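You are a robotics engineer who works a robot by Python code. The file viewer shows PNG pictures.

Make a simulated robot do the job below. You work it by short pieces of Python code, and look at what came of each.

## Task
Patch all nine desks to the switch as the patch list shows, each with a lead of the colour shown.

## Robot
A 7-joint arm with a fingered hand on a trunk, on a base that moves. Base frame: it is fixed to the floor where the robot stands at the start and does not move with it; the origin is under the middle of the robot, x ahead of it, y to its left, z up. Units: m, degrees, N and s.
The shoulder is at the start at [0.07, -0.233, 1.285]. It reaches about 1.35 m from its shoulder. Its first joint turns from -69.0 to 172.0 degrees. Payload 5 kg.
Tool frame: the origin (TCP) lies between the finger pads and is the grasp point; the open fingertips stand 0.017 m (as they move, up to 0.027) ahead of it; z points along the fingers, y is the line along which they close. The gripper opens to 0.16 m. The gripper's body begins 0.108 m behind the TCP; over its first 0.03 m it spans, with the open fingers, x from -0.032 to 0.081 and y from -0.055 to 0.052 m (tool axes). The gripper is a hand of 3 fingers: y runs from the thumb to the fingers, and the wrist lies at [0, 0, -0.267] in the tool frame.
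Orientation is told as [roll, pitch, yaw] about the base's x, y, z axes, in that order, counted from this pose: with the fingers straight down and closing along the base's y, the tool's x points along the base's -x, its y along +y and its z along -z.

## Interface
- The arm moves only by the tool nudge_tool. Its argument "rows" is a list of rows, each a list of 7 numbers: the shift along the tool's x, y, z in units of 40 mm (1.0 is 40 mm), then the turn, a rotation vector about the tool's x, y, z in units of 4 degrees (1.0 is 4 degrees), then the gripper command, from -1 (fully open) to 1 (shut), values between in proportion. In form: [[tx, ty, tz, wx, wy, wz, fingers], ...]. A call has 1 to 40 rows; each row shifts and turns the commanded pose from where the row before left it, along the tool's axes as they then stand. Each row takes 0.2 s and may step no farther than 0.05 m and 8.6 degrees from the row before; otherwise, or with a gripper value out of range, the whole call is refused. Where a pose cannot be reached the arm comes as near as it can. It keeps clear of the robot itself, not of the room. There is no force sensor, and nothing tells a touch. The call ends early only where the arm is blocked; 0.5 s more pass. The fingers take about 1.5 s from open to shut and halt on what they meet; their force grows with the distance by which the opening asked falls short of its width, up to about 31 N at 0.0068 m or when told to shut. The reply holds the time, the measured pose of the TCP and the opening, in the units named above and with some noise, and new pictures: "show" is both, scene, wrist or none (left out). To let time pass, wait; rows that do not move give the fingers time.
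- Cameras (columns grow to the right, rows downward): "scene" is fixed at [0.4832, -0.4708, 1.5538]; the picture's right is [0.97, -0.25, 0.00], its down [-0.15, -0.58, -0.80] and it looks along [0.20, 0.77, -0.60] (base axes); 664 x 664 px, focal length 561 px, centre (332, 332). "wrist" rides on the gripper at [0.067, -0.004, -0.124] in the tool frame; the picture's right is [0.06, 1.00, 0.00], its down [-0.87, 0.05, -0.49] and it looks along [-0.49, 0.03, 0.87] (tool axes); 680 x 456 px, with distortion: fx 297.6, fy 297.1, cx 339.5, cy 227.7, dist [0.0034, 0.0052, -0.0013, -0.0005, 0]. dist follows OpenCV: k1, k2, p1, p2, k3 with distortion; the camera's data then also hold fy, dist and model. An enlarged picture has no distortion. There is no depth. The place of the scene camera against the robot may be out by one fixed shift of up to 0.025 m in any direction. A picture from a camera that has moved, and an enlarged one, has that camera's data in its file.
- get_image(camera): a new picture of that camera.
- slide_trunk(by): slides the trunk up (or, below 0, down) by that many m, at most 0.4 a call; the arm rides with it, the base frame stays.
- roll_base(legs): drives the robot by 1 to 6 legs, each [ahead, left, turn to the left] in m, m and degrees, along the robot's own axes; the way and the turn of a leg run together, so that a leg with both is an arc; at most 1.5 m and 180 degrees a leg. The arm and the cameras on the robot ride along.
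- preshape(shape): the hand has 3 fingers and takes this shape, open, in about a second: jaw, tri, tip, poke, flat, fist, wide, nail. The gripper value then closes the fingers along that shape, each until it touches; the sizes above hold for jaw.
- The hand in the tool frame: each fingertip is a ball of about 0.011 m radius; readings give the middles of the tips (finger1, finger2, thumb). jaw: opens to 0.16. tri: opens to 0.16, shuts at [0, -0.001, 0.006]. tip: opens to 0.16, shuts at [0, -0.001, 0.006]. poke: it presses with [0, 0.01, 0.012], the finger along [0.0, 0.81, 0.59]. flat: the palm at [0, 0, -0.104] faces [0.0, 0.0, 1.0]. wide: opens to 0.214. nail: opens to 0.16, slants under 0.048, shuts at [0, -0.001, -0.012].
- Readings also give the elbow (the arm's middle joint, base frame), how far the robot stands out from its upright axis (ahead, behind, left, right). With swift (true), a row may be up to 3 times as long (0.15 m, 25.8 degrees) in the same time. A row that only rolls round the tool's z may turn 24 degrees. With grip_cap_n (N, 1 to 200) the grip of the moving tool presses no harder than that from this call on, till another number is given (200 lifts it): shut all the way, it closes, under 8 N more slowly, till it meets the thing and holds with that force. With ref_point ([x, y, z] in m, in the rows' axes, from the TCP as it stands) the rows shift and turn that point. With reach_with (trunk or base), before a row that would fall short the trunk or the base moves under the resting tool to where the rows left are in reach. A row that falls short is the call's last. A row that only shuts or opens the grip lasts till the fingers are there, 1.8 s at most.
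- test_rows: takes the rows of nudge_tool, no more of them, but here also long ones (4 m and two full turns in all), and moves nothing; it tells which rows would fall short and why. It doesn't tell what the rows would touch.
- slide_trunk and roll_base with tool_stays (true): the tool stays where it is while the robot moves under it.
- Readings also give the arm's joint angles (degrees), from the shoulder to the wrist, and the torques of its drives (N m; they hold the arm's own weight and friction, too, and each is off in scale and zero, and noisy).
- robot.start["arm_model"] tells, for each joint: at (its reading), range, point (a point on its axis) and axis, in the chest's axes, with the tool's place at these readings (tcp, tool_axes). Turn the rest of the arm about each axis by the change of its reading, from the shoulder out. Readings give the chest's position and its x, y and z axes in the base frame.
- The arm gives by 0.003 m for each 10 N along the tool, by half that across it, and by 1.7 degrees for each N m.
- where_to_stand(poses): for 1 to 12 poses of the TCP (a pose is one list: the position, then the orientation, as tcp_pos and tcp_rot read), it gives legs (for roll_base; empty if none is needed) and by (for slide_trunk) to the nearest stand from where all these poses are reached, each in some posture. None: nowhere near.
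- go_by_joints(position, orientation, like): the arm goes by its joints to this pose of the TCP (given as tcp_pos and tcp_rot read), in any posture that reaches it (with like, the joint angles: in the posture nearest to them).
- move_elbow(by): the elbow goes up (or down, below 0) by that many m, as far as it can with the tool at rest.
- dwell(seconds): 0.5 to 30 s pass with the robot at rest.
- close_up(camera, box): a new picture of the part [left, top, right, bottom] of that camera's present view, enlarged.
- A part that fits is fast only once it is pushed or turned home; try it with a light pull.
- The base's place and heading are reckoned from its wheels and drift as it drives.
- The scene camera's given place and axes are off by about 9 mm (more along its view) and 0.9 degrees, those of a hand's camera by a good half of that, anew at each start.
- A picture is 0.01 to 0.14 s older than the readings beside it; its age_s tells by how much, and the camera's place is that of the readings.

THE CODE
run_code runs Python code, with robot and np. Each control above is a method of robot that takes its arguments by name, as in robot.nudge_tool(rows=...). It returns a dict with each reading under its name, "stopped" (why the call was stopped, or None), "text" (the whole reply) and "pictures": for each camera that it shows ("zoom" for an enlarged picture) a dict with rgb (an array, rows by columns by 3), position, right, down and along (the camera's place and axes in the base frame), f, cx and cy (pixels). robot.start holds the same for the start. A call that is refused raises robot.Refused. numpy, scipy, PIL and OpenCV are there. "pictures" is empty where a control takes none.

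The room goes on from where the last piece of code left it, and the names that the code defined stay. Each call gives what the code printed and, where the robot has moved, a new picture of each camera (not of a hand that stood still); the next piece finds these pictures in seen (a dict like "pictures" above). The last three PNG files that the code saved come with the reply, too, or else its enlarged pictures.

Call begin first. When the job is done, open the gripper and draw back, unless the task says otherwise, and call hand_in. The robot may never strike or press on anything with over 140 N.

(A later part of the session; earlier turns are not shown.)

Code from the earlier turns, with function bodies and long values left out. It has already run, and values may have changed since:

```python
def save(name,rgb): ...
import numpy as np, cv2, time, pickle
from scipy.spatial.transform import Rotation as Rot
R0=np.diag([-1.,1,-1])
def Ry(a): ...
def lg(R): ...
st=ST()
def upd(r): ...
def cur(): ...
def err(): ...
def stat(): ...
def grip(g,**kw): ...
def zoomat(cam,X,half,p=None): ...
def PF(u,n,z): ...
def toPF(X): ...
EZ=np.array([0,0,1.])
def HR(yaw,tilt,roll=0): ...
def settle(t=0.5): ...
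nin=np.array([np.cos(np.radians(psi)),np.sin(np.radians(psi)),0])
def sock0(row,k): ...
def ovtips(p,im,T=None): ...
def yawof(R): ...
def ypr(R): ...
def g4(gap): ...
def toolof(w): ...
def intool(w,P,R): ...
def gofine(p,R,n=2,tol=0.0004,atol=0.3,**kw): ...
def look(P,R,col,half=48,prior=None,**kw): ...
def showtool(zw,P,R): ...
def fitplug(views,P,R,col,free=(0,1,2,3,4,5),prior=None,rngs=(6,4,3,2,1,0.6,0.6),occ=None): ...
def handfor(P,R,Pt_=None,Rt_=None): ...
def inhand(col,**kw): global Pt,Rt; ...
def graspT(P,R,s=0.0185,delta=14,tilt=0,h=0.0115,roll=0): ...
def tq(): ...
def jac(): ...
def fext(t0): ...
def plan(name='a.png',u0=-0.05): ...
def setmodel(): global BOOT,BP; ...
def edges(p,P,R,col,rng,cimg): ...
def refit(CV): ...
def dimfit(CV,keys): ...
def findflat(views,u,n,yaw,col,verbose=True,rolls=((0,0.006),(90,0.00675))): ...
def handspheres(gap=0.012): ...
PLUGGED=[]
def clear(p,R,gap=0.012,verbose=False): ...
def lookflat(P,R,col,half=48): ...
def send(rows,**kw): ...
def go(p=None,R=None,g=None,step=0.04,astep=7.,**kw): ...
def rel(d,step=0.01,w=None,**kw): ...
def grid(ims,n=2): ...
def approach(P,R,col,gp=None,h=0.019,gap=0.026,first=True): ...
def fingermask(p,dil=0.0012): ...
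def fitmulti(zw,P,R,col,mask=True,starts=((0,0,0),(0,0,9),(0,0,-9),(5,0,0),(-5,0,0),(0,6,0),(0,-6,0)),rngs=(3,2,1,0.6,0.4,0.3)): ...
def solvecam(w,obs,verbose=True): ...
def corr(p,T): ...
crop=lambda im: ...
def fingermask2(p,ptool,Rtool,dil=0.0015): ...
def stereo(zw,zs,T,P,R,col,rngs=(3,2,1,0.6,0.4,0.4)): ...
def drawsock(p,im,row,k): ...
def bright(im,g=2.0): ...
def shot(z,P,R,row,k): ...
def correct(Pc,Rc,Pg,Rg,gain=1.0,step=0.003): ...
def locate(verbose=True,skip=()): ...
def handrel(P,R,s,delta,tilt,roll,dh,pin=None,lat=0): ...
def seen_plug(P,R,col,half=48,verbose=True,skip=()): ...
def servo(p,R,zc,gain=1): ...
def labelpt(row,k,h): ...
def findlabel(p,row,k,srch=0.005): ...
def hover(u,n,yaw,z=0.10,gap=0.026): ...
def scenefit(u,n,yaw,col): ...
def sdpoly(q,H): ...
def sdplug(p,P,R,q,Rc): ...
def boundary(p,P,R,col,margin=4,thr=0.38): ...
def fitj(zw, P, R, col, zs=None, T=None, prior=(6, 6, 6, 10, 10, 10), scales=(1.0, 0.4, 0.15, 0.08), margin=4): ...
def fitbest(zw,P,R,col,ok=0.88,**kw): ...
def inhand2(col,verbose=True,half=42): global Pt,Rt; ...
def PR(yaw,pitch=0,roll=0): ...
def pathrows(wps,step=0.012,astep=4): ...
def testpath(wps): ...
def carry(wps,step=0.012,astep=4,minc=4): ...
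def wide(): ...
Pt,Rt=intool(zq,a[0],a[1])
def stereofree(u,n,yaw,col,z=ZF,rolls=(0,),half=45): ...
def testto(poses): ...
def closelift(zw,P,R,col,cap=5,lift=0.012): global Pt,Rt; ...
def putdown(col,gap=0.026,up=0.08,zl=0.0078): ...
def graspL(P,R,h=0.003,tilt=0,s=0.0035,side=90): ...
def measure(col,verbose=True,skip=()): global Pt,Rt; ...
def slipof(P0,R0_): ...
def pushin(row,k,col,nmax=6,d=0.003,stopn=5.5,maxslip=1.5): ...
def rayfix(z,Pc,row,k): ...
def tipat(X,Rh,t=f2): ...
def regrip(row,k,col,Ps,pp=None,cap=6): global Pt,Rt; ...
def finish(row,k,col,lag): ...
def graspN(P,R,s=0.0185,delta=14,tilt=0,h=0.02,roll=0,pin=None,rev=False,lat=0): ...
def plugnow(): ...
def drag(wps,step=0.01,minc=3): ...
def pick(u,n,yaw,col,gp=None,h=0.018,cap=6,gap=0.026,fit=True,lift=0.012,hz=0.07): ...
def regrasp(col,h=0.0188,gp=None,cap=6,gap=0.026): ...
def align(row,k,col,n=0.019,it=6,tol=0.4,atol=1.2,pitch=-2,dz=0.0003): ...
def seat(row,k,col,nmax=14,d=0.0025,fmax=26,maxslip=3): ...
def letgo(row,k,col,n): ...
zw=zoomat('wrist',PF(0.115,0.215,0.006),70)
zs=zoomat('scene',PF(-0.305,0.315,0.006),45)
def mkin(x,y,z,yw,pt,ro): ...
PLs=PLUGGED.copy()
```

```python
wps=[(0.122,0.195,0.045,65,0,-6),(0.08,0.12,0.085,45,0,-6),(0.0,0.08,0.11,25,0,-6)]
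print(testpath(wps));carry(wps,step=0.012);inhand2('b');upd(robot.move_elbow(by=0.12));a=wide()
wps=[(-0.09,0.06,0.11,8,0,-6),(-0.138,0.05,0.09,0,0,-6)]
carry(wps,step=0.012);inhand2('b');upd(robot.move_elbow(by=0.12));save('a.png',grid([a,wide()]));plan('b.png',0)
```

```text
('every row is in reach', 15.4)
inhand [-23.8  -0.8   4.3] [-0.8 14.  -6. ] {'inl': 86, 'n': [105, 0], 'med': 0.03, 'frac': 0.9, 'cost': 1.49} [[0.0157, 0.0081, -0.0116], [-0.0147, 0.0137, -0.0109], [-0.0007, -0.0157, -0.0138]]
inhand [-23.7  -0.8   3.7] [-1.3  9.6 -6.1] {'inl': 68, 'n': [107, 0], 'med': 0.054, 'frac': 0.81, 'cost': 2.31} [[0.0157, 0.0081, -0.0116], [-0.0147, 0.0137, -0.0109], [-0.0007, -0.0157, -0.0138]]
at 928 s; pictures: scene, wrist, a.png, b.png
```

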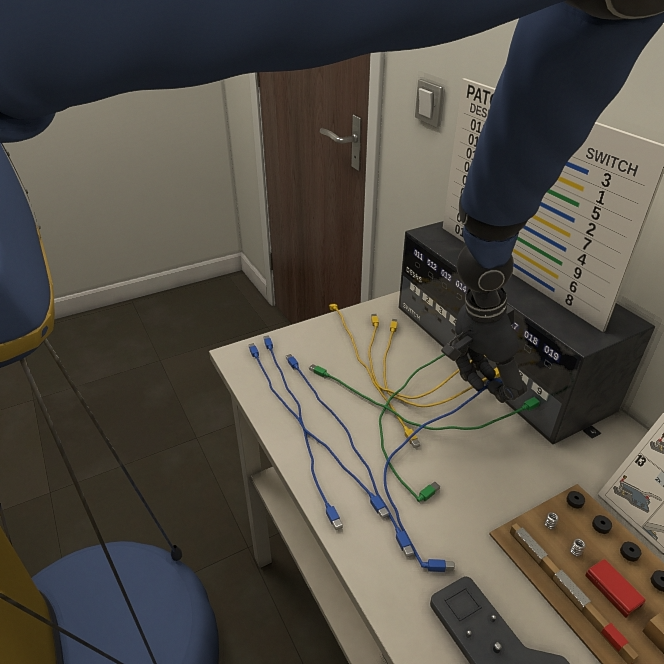

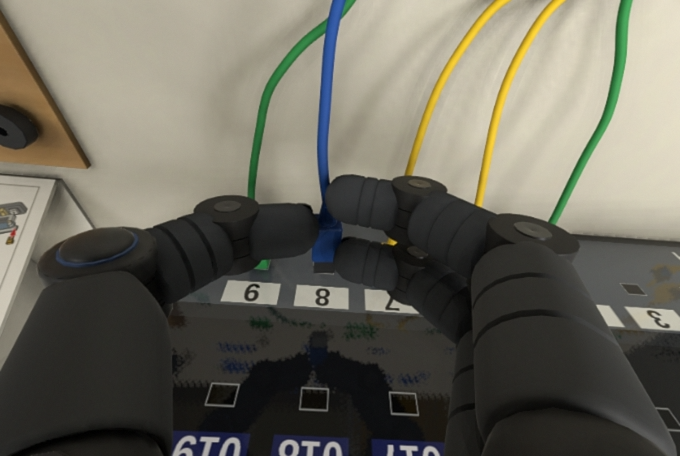

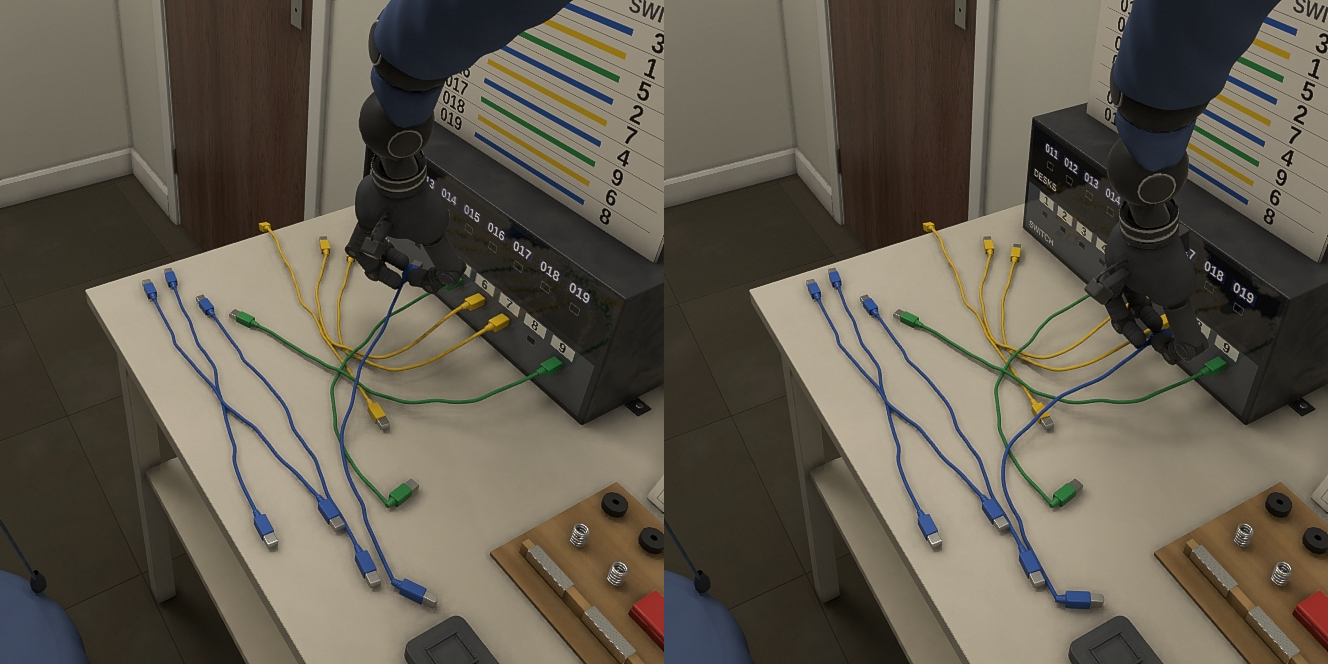

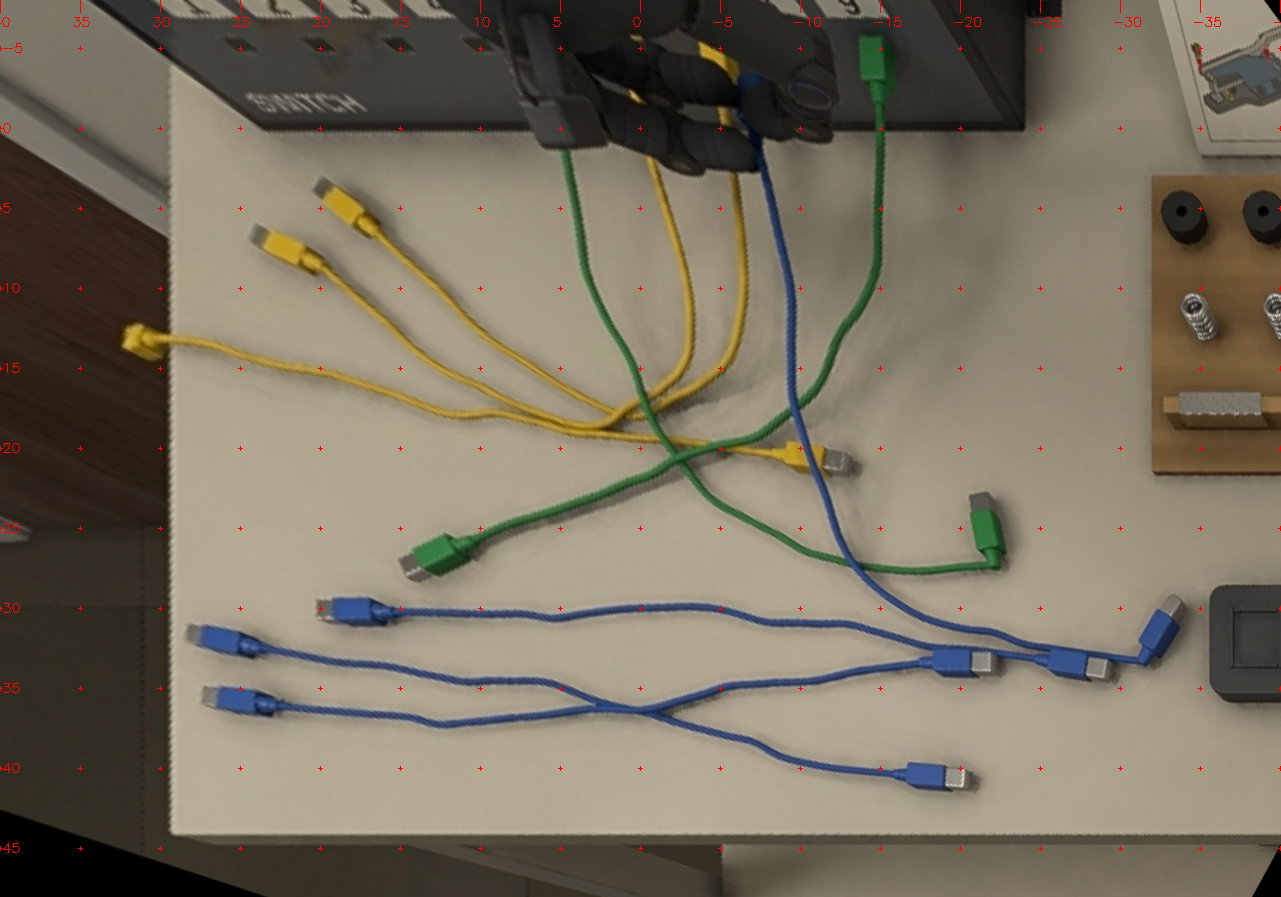

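```python
carry([(-0.138,0.036,0.07,0,0,-5)],step=0.008,minc=2); z,Pc,Rc,inf=measure('b'); save('a.png',shot(z,Pc,Rc,0,8)); save('b.png',shot(zoomat('scene',Pc,35),Pc,Rc,0,8))
```

```text
tool [-24.2  -0.9   5.3] [-1.5 16.3 -6.4] | PF [-135.5   36.1   69.9] [-0.   6.4 -5.4] frac 0.87 ns 4
at 929 s; pictures: scene, wrist, a.png, b.png
```

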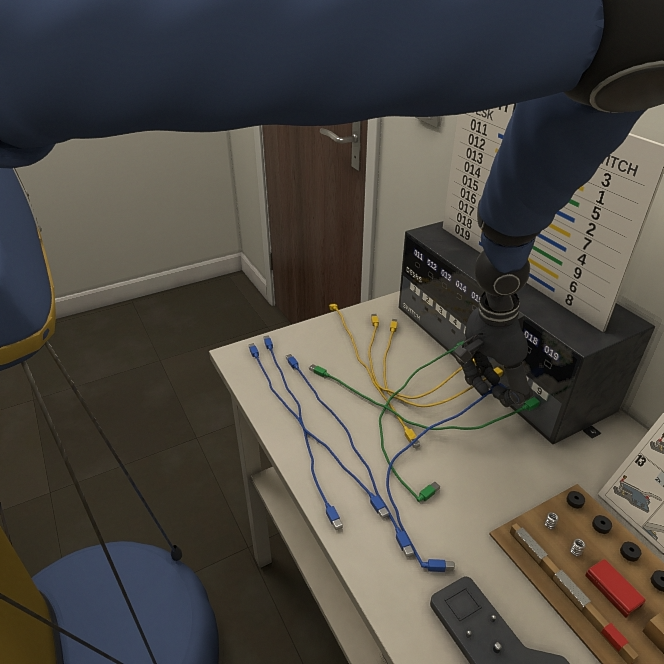

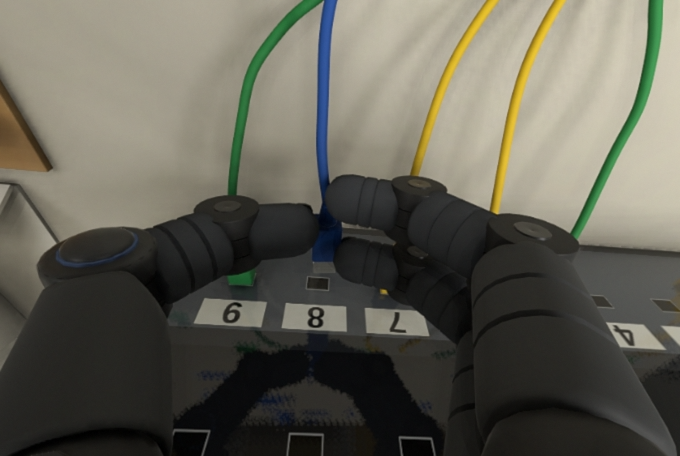

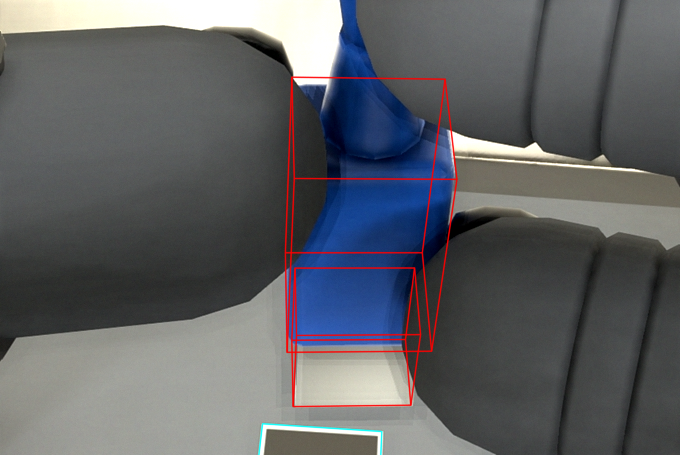

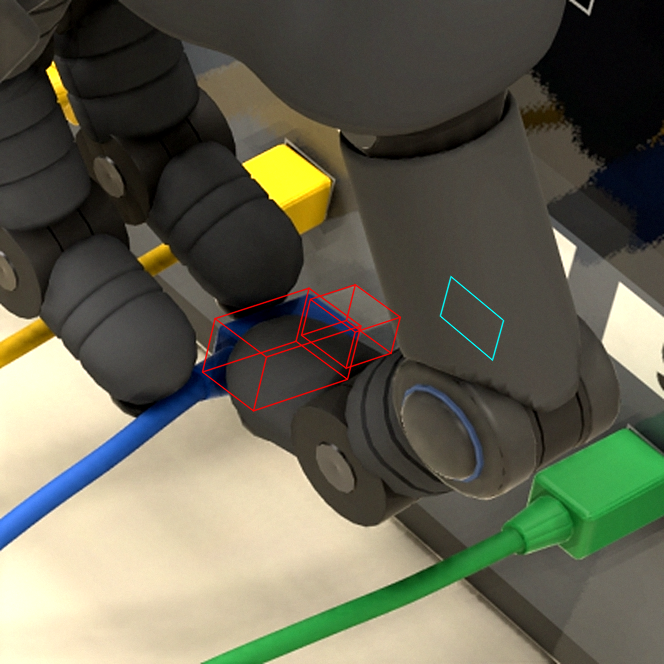

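```python
def align(row,k,col,n=0.019,it=6,tol=0.45,atol=1.2,pitch=-1,roll=0,dz=0.0003,ip=None):
    Pg=sock0(row,k)-nin*n+EZ*dz;Rg=PR(0,pitch,roll);ps=[]
    for i in range(it):
        z,Pc,Rc,inf=measure(col);assert inf['frac']>0.78,inf
        pt=showtool(z,Pc,Rc)[1][1];ps.append(pt);Rc2=Rc@Ry((np.median(ps) if ip is None else ip)-pt)
        e=(toPF(Pc)-toPF(Pg))*1e3;a=np.degrees(np.linalg.norm(lg(Rg@Rc2.T)))
        if abs(e[0])<tol and abs(e[2])<tol*1.3 and abs(e[1])<1.5 and a<atol: break
        p,R=toolof(z);dR=Rg@Rc2.T;c=clear(Pg+dR@(p-Pc),dR@R,0.012);assert min(v[0] for v in c.values())>-0.5,c
        correct(Pc,Rc2,Pg,Rg,gain=1.0 if i<1 else 0.7)
    print('clear',clear(*toolof(z),0.012));return z,Pc,Rc
def seat(row,k,col,nmax=14,d=0.0025,fmax=26,maxslip=3,stopn=None):
    t0=tq();ims=[];e0=err()[0]@nin;P0=Pt.copy();R0_=Rt.copy()
    for i in range(nmax):
        rel(nin*d,step=0.003);settle();z,Pc,Rc,inf=measure(col,skip=[(row,k)],verbose=False);ims.append(shot(z,Pc,Rc,row,k))
        n=rayfix(z,Pc,row,k)[1];F=-fext(t0)[:3]@nin;e=e0-err()[0]@nin;c=clear(*toolof(z),0.012);sl=slipof(P0,R0_);rot=np.degrees(np.linalg.norm(lg(Rt@R0_.T)))
        print('  n %.1f F %.1f lag %.1f slip %.1f rot %.1f'%(n,F,e,sl,rot),(toPF(Pc)*1e3).round(1),ypr(Rc).round(1),'frac',inf['frac'],c['panel'][0],c['plugs'][0])
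        if (n<2.0 and e>3) or F>fmax or e>12 or c['panel'][0]<2.5 or sl>maxslip or rot>12 or (n>11.5 and F>9 and e>4) or (stopn and n<stopn): break
    return z,Pc,Rc,ims,e,n
z,Pc,Rc=align(0,8,'b',roll=-5,pitch=-2,ip=14.5);im0=shot(z,Pc,Rc,0,8)
z,Pc,Rc,ims,e,n=seat(0,8,'b',maxslip=2,stopn=6.8);save('a.png',grid([im0]+ims[-3:]));save('b.png',shot(zoomat('scene',Pc,35),Pc,Rc,0,8));print(st.r['fingertips'])
```

```text
tool [-24.   -0.9   5.2] [-1.5 16.7 -6.3] | PF [-135.5   36.3   70.1] [-0.   6.8 -5.2] frac 0.88 ns 4
tool [-24.   -0.8   5.3] [-1.4 17.5 -6. ] | PF [-138.    19.3   60.4] [ 0.2  5.1 -4.7] frac 0.92 ns 3
clear {'table': (57.1, 15), 'panel': (21.9, 17), 'list': (70.1, 60), 'plugs': (6.0, 20)}
  n 16.7 F 0.1 lag 1.4 slip 0.0 rot 0.1 [-137.2   17.5   60.8] [ 0.3  5.2 -4.6] frac 0.93 20.0 5.3
  n 15.0 F -0.4 lag 0.5 slip -0.0 rot 0.7 [-136.9   15.7   60.7] [ 0.4  5.5 -4. ] frac 0.95 17.9 4.1
  n 10.5 F 0.5 lag -1.2 slip -0.5 rot 0.9 [-138.    12.    61.4] [ 0.2  4.3 -4.2] frac 0.92 14.3 3.7
  n 10.3 F 2.8 lag 0.7 slip -0.6 rot 1.6 [-138.3   11.8   61.3] [ 0.5  4.3 -3.4] frac 0.96 13.6 3.4
  n 8.4 F 4.4 lag 2.6 slip -0.1 rot 1.6 [-138.5    9.9   61.5] [ 0.6  4.6 -3.3] frac 0.95 11.5 2.8
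  n 6.1 F 5.0 lag 1.7 slip 0.3 rot 2.1 [-138.4    7.4   61.2] [ 0.4  5.2 -2.6] frac 0.97 8.6 0.5
[[0.0157, 0.0081, -0.0116], [-0.0155, 0.0133, -0.0114], [-0.0007, -0.0157, -0.0138]]
at 939 s; pictures: scene, wrist, a.png, b.png
```

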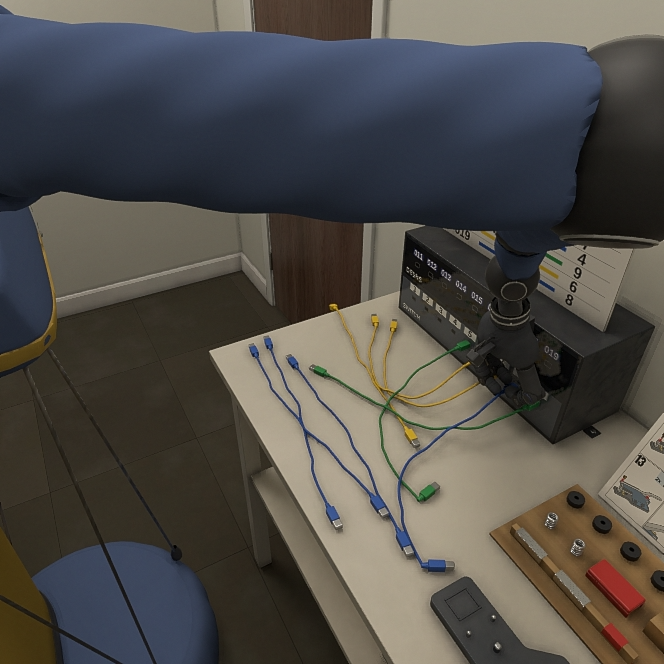

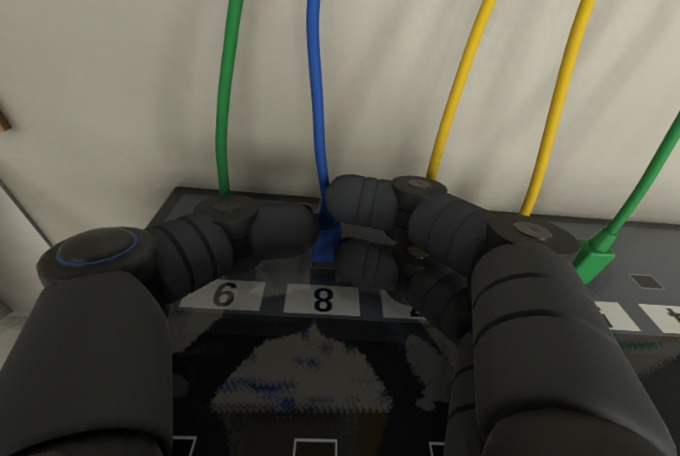

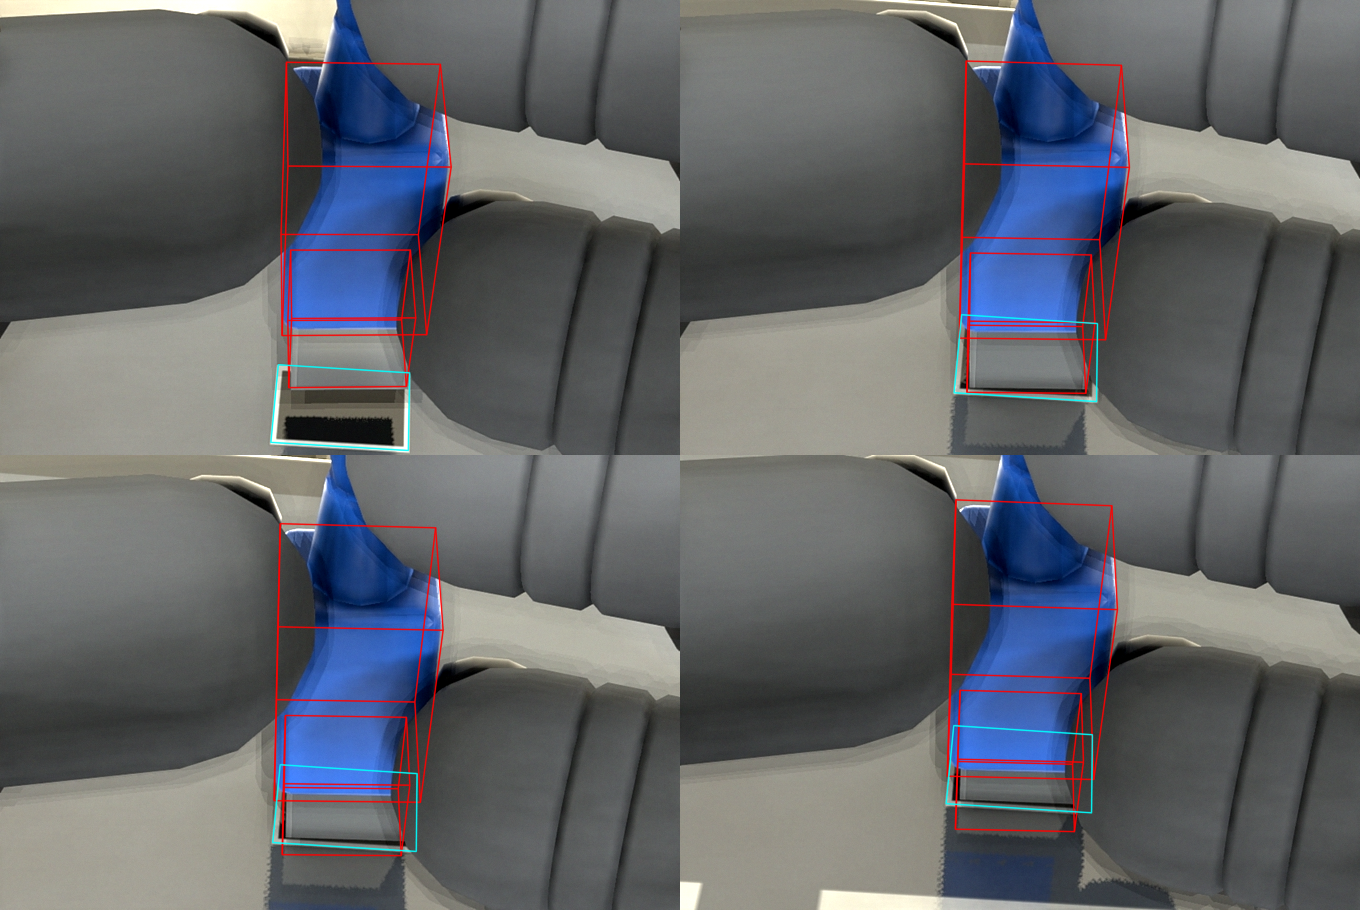

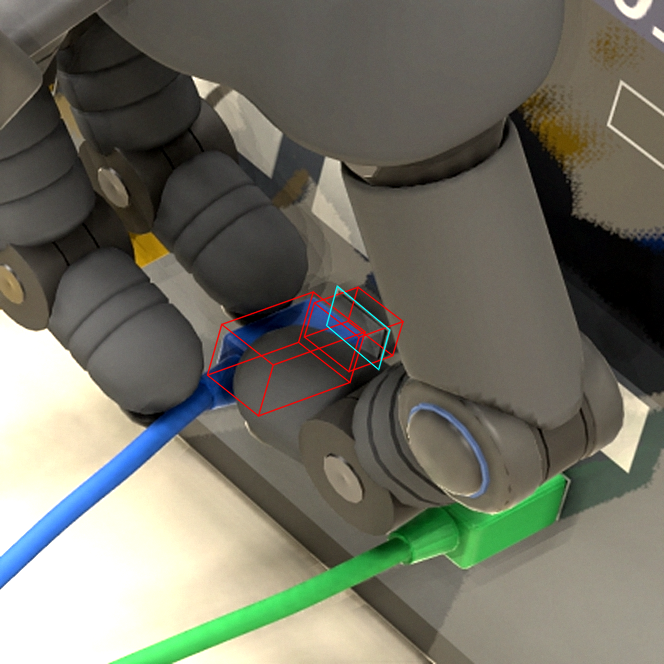

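```python
def home(row,k,col,n,lag=0.0,pp=None):
    rel(-nin*max(0,lag-0.5)*1e-3+1e-6);Ps,Rs,inf=letgo(row,k,col,n);assert inf['inl']>40,'plug not there'
    z,Pc,Rc=regrip(row,k,col,Ps,pp=pp);im0=shot(z,Pc,Rc,row,k)
    z,Pc,Rc,ims,e,n=seat(row,k,col,maxslip=4)
    if n<2: ims.append(finish(row,k,col,e+1))
    save('a.png',grid([im0]+ims[-3:]));return n
n=home(0,8,'b',6.1,1.7)
```

```text
plug [-137.6    6.    60.1] [ 0.4  1.  -1.6] {'n': [107, 42], 'inl': 120, 'med': 0.051} ns 2 tool [-31.2  -1.    9.6] [-1.1 13.3 -2.9]
[-137.6374    5.9252   60.    ]
plug [-137.7    6.    60.1] [ 0.4  1.1 -1.7] {'n': [105, 42], 'inl': 119, 'med': 0.059} ns 2 tool [-31.2  -1.    9.6] [-1.1 13.4 -3. ]
 n 5.9 d [-0.3  1.2 -4.4] clear (-0.3, 19) (16.7, 17)
Traceback (most recent call last):
  File "code141", line 7, in <module>
    n=home(0,8,'b',6.1,1.7)
  File "code141", line 3, in home
    z,Pc,Rc=regrip(row,k,col,Ps,pp=pp);im0=shot(z,Pc,Rc,row,k)
            ~~~~~~^^^^^^^^^^^^^^^^^^^^
  File "code101", line 8, in regrip
    print(' n',round(toPF(Pq)[1]*1e3,1),'d',d.round(1),'clear',c['plugs'],c['panel']);assert min(v[0] for v in c.values())>0
                                                                                             ^^^^^^^^^^^^^^^^^^^^^^^^^^^^^^^
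AssertionError
at 943 s; pictures: scene, wrist, a.png, b.png
```

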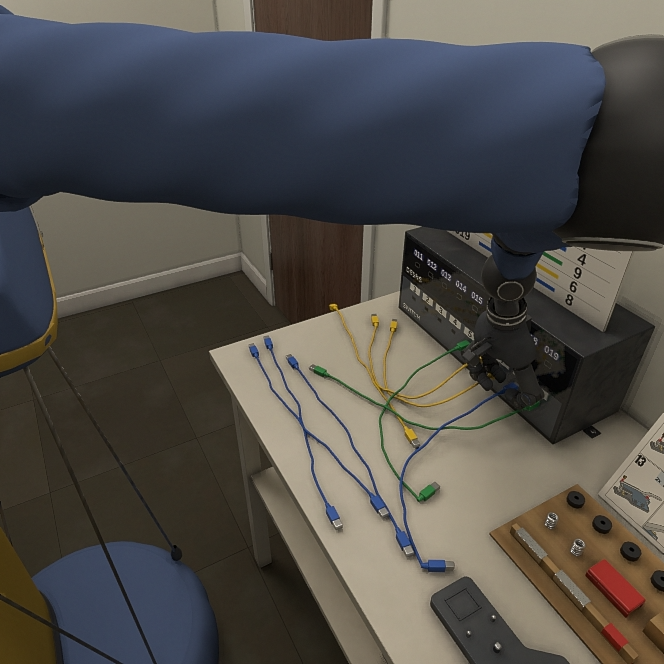

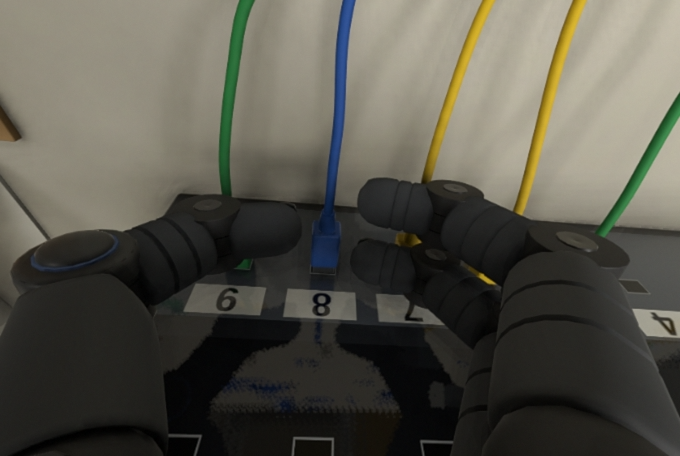

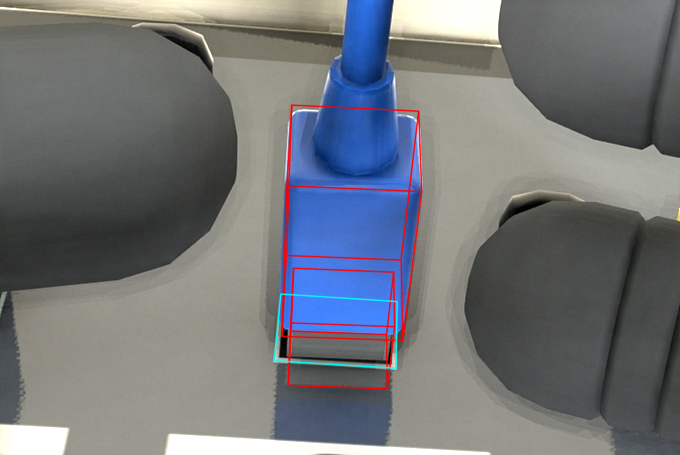

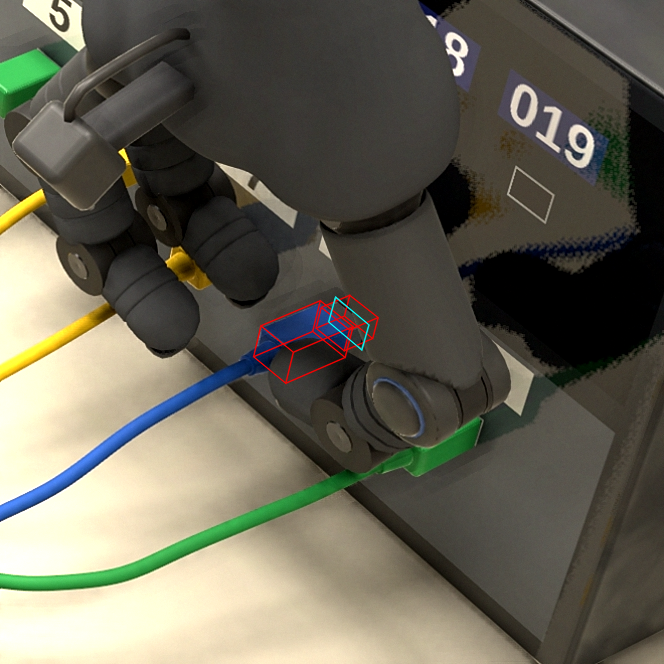

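```python
PP=dict(s=0.0278,delta=2,tilt=13,roll=0,dh=0.0128,lat=0.0015)
def home2(row,k,col,n,pp=None):
    z,Pc,Rc=regrip(row,k,col,sock0(row,k)-nin*n*1e-3,pp=pp);im0=shot(z,Pc,Rc,row,k)
    z,Pc,Rc,ims,e,n=seat(row,k,col,maxslip=4)
    if n<2: ims.append(finish(row,k,col,e+1))
    save('a.png',grid([im0]+ims[-3:]));return n
n=home2(0,8,'b',6.0)
```

```text
plug [-137.6    6.    60.1] [ 0.4  1.  -1.7] {'n': [107, 42], 'inl': 121, 'med': 0.055} ns 2 tool [-31.2  -1.    9.6] [-1.1 13.3 -3. ]
 n 5.9 d [ 0.1  0.8 -3.9] clear (0.4, 19) (16.7, 17)
 n 5.9 d [ 0.3  0.4 -0.5] clear (0.4, 19) (16.7, 17)
 n 5.9 d [-0.1 -0.3  0.1] clear (0.4, 19) (16.6, 17)
tool [-30.6  -2.5   6. ] [-4.3 11.7 -2.3] | PF [-138.     6.8   60.1] [-2.3 -1.4 -1.7] frac 0.9 ns 2
[[0.015, 0.0084, -0.0117], [-0.0157, 0.0128, -0.0112], [-0.0002, -0.0155, -0.0121]] [-138.     6.7   60. ]
  n 6.6 F 2.9 lag 1.8 slip 1.0 rot 0.4 [-138.     6.6   60. ] [-1.9 -1.1 -2. ] frac 0.93 15.6 1.8
  n 6.6 F 3.4 lag 1.3 slip 3.6 rot 1.3 [-137.8    6.7   60.1] [-3.1 -0.2 -1.5] frac 0.95 13.0 1.7
  n 6.6 F 6.1 lag 2.6 slip 4.9 rot 1.4 [-137.7    7.2   60.5] [-3.2 -0.7 -1.2] frac 0.95 11.9 1.8
at 950 s; pictures: scene, wrist, a.png
```

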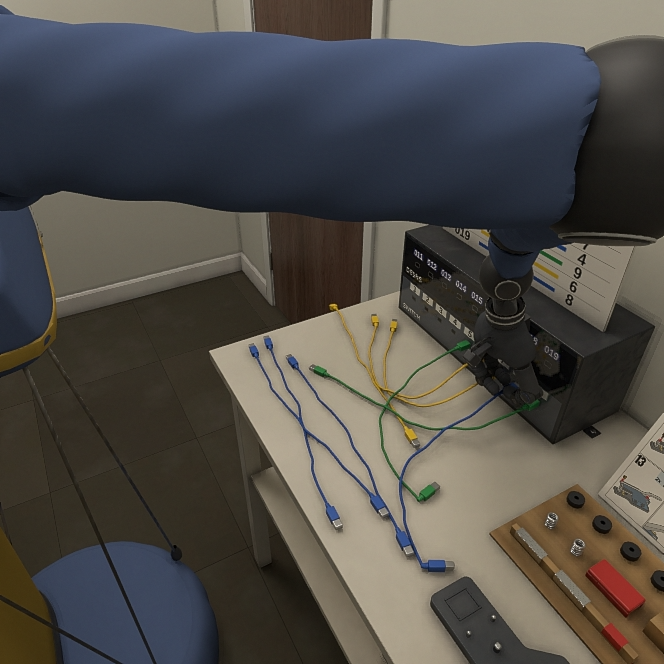

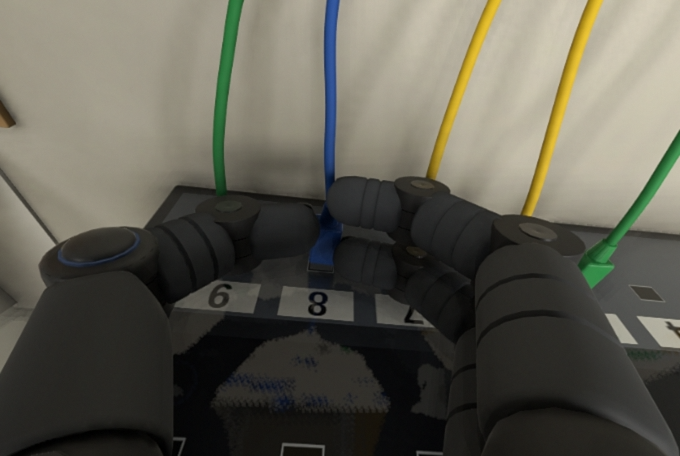

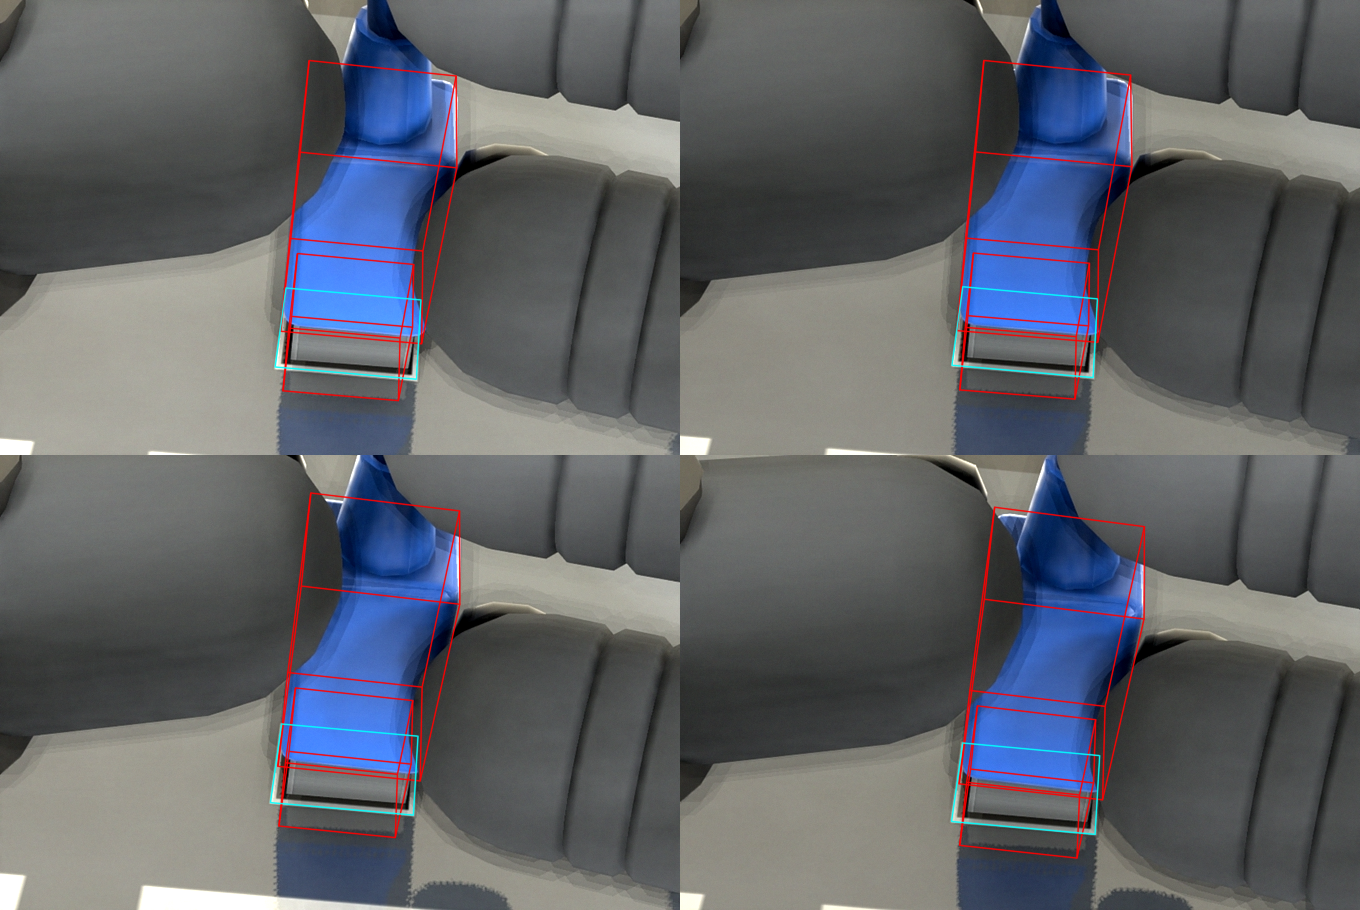

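```python
rel(-nin*0.002);grip(g4(0.022));settle();rel(-nin*0.005+EZ*0.001);settle()
PP=dict(s=0.0305,delta=2,tilt=12,roll=0,dh=0.0122,lat=0.002)
n=home2(0,8,'b',6.5)
```

```text
plug [-137.2    5.4   59.3] [-2.2 -2.5 -0.3] {'n': [106, 39], 'inl': 116, 'med': 0.044} ns 3 tool [-31.7  -2.6   7.5] [-4.3 10.5 -0.8]
 n 6.1 d [-3.1 -1.4 -1.1] clear (0.9, 19) (19.6, 17)
 n 6.0 d [ 0.2  0.2 -0.3] clear (0.8, 19) (19.5, 17)
tool [-32.3  -4.1   3.2] [ 1.6 12.5  0.2] | PF [-138.8    9.4   62.3] [ 3.7  0.2 -0.7] frac 1.0 ns 2
[[0.0148, 0.0057, -0.0131], [-0.0146, 0.009, -0.0123], [-0.0005, -0.009, -0.0151]] [-138.8    6.6   60. ]
  n 6.9 F -0.4 lag 0.8 slip 2.7 rot 0.6 [-138.9    8.8   61.6] [ 4.3  0.1 -0.7] frac 1.0 18.4 2.4
  n 6.5 F 0.9 lag 1.6 slip 5.2 rot 1.1 [-139.     6.4   60. ] [ 4.8 -0.1 -0.6] frac 1.0 15.2 1.2
at 959 s; pictures: scene, wrist, a.png
```

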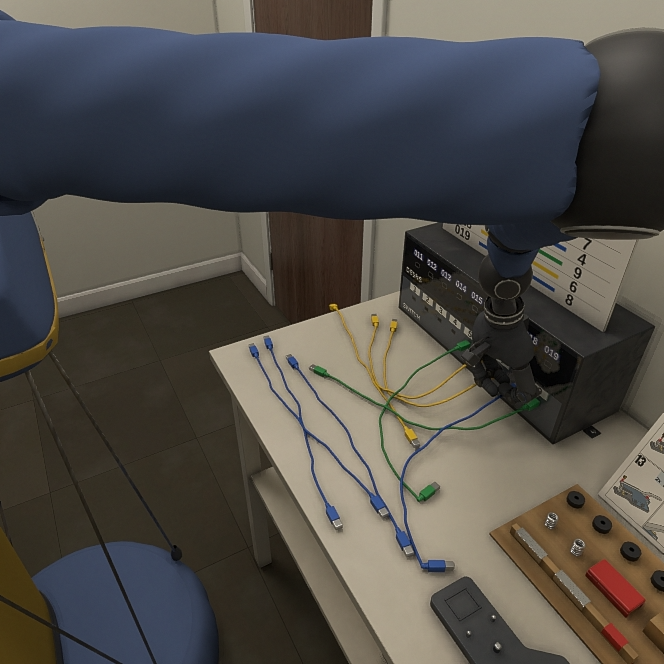

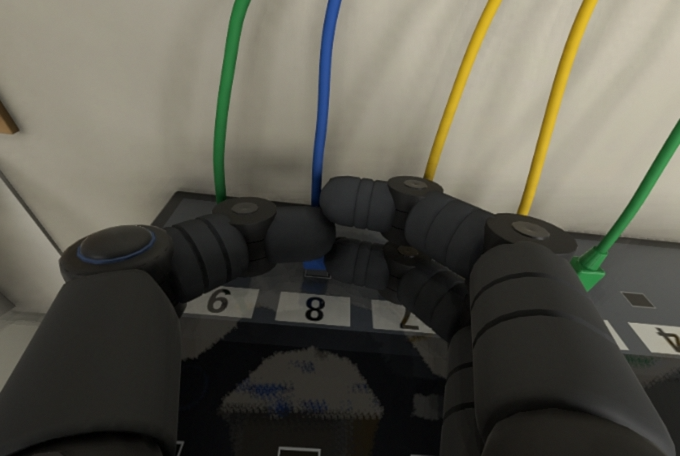

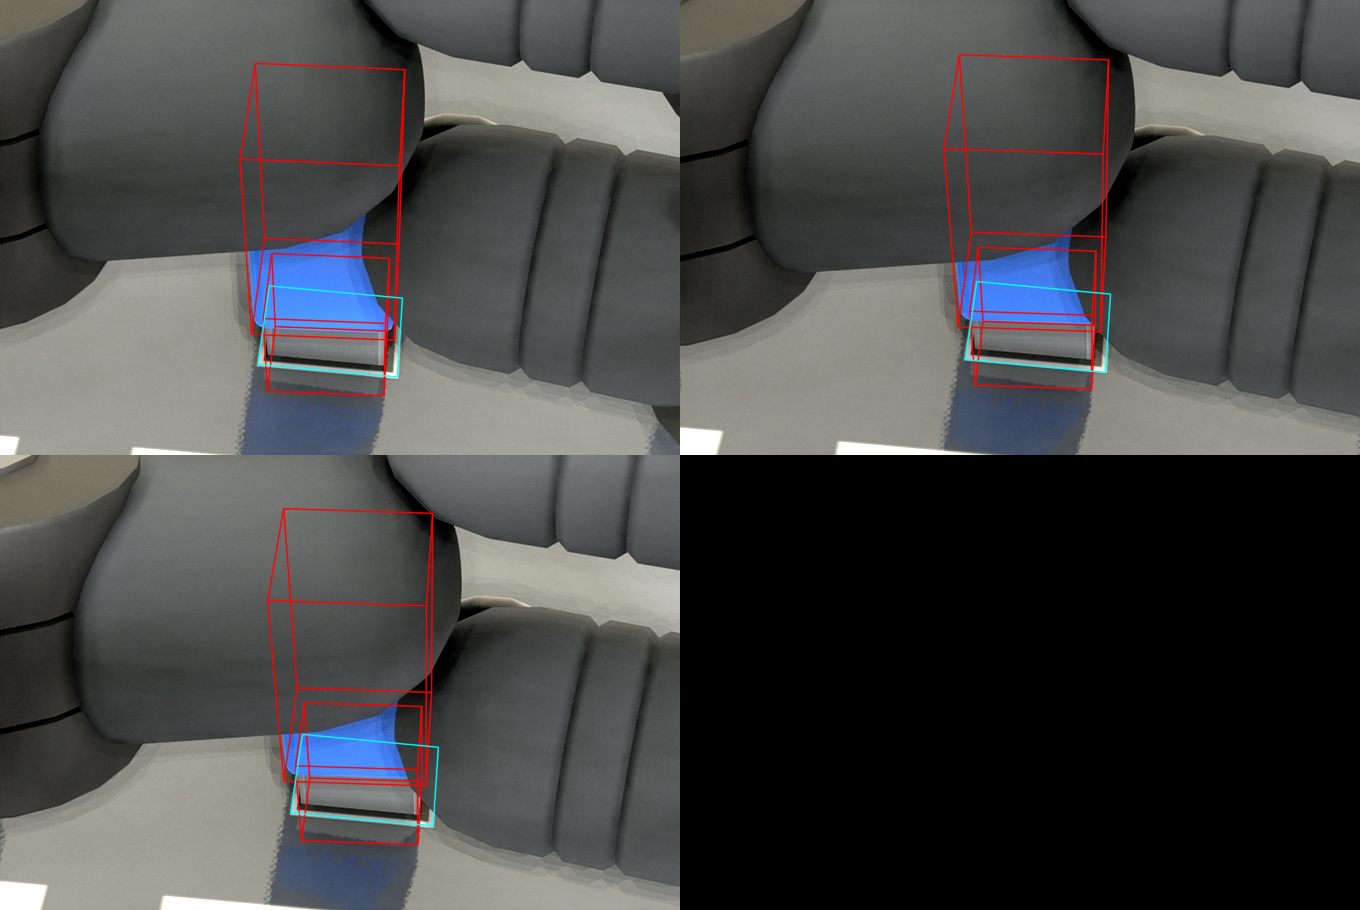

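```python
print(showtool(zoomat('wrist',cur()[0],40),*plugnow()))
z,Pc,Rc,ims,e,n=seat(0,8,'b',maxslip=4);print(st.r['fingertips'])
if n<2: ims.append(finish(0,8,'b',e+2.5))
save('a.png',grid(ims[-4:]))
```

```text
(array([-31.5,  -6.1,   5.9]), array([ 2.5, 12.1,  0.6]))
  n 6.2 F 4.9 lag 2.0 slip -0.3 rot 0.6 [-138.9    5.6   59.5] [ 4.2 -0.1 -0.4] frac 1.0 14.7 0.6
  n 5.5 F 8.1 lag 3.4 slip -0.4 rot 1.6 [-138.7    5.8   60.2] [ 3.4 -0.2  0. ] frac 1.0 14.7 1.0
  n 1.7 F 7.7 lag 2.2 slip -0.2 rot 2.3 [-138.4    1.5   59.8] [4.2 0.3 1.6] frac 0.99 10.4 0.8
  n -1.5 F 10.0 lag 4.1 slip -0.2 rot 2.3 [-137.5   -0.3   61. ] [11.  -2.   9.1] frac 0.65 9.4 0.9
[[0.0148, 0.0057, -0.0131], [-0.0149, 0.01, -0.0124], [-0.0003, -0.0073, -0.0156]]
 after pull n 0.7 lag 0.3
 seat [-138.98    0.76   60.  ] {'n': [103], 'inl': 42, 'med': 0.161}
[(0, 5), (0, 6), (0, 7), (0, 9), (0, 8)]
at 970 s; pictures: scene, wrist, a.png
```

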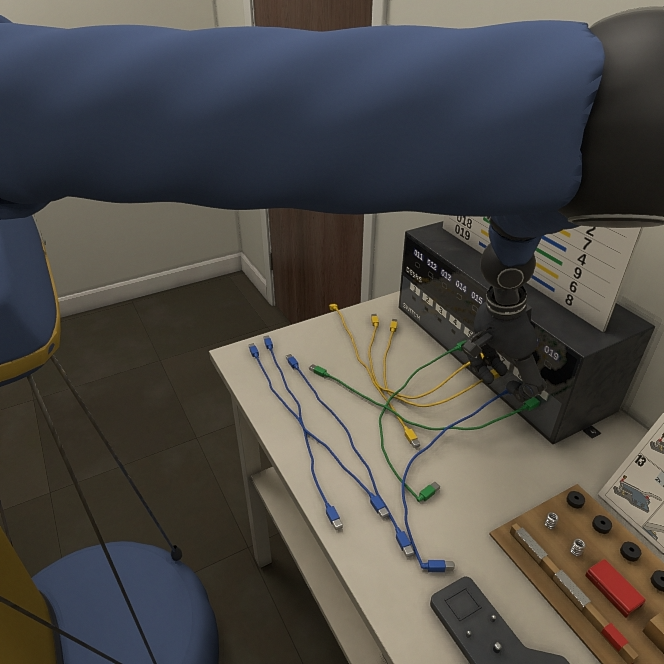

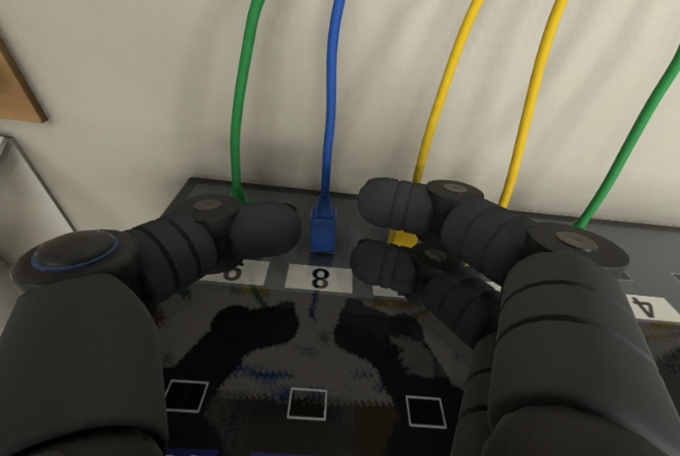

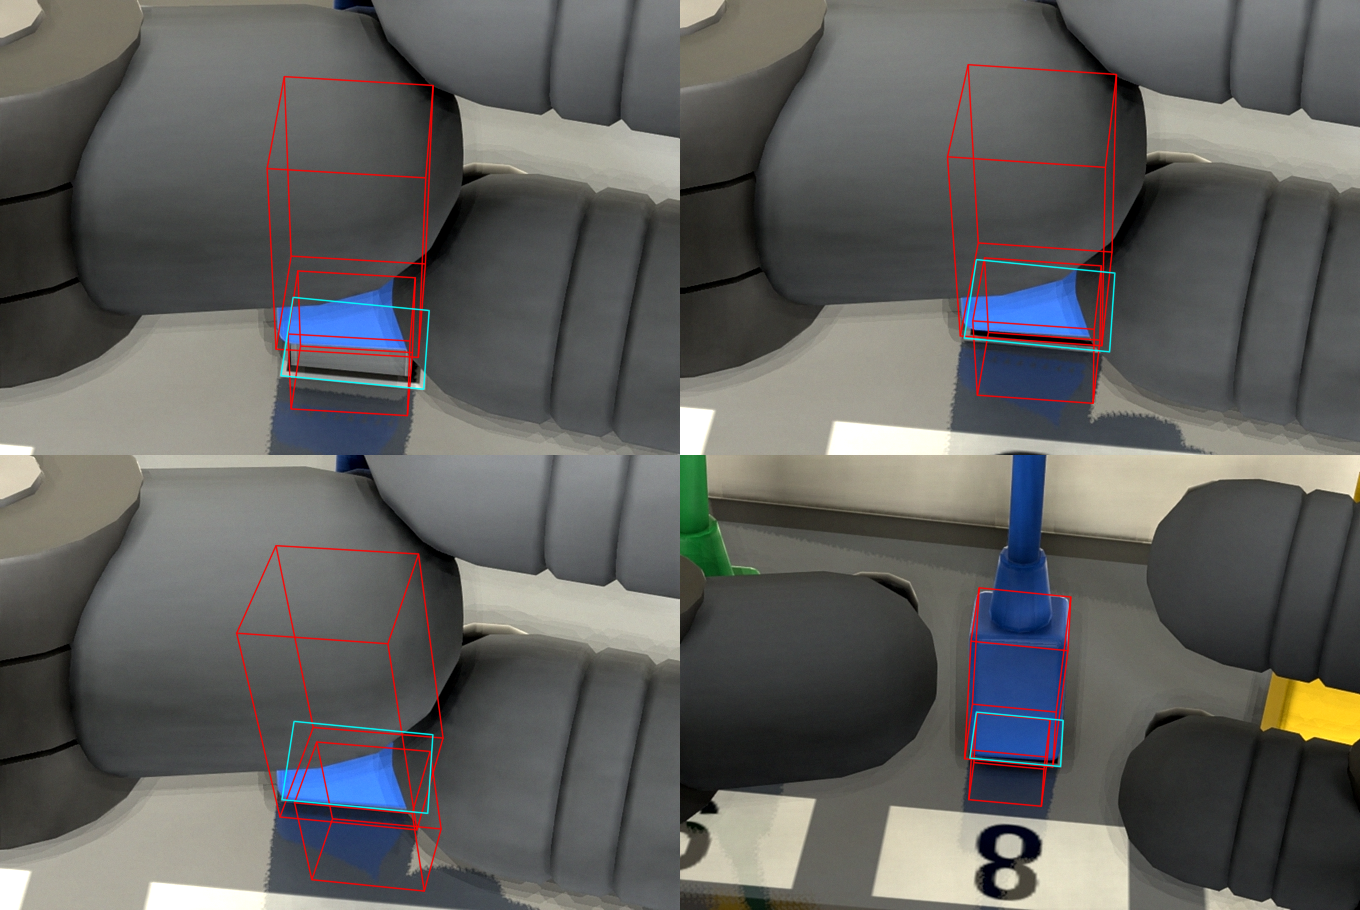

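```python
def home2(row,k,col,n,pp=None):
    z,Pc,Rc=regrip(row,k,col,sock0(row,k)-nin*n*1e-3,pp=pp);im0=shot(z,Pc,Rc,row,k)
    z,Pc,Rc,ims,e,n=seat(row,k,col,maxslip=8)
    if n<2: ims.append(finish(row,k,col,e+1))
    save('a.png',grid([im0]+ims[-3:]));return n
def home(row,k,col,n,lag=0.0,pp=None):
    rel(-nin*max(0,lag-0.5)*1e-3+1e-6);Ps,Rs,inf=letgo(row,k,col,n);assert inf['inl']>40,'plug not there'
    return home2(row,k,col,toPF(Ps)[1]*1e3,pp)
rel(EZ*0.05-nin*0.02,step=0.015);go(PF(-0.12,0.16,0.17),HR(-20,8),step=0.03);upd(robot.move_elbow(by=0.1));settle();plan('b.png',-0.1)
zs=zoomat('scene',PF(-0.305,0.315,0.006),55);o2=findflat([zs],-0.331,0.305,-30,'b');save('a.png',zs['rgb'])
```

```text
roll 0 [-331.3  306.3    6. ] -28.6 {'n': [109], 'inl': 70, 'med': 0.088}
 roll 90 [-331.8  306.9    6.8] -29.1 {'n': [107], 'inl': 104, 'med': 0.027}
at 975 s; pictures: scene, wrist, b.png, a.png
```

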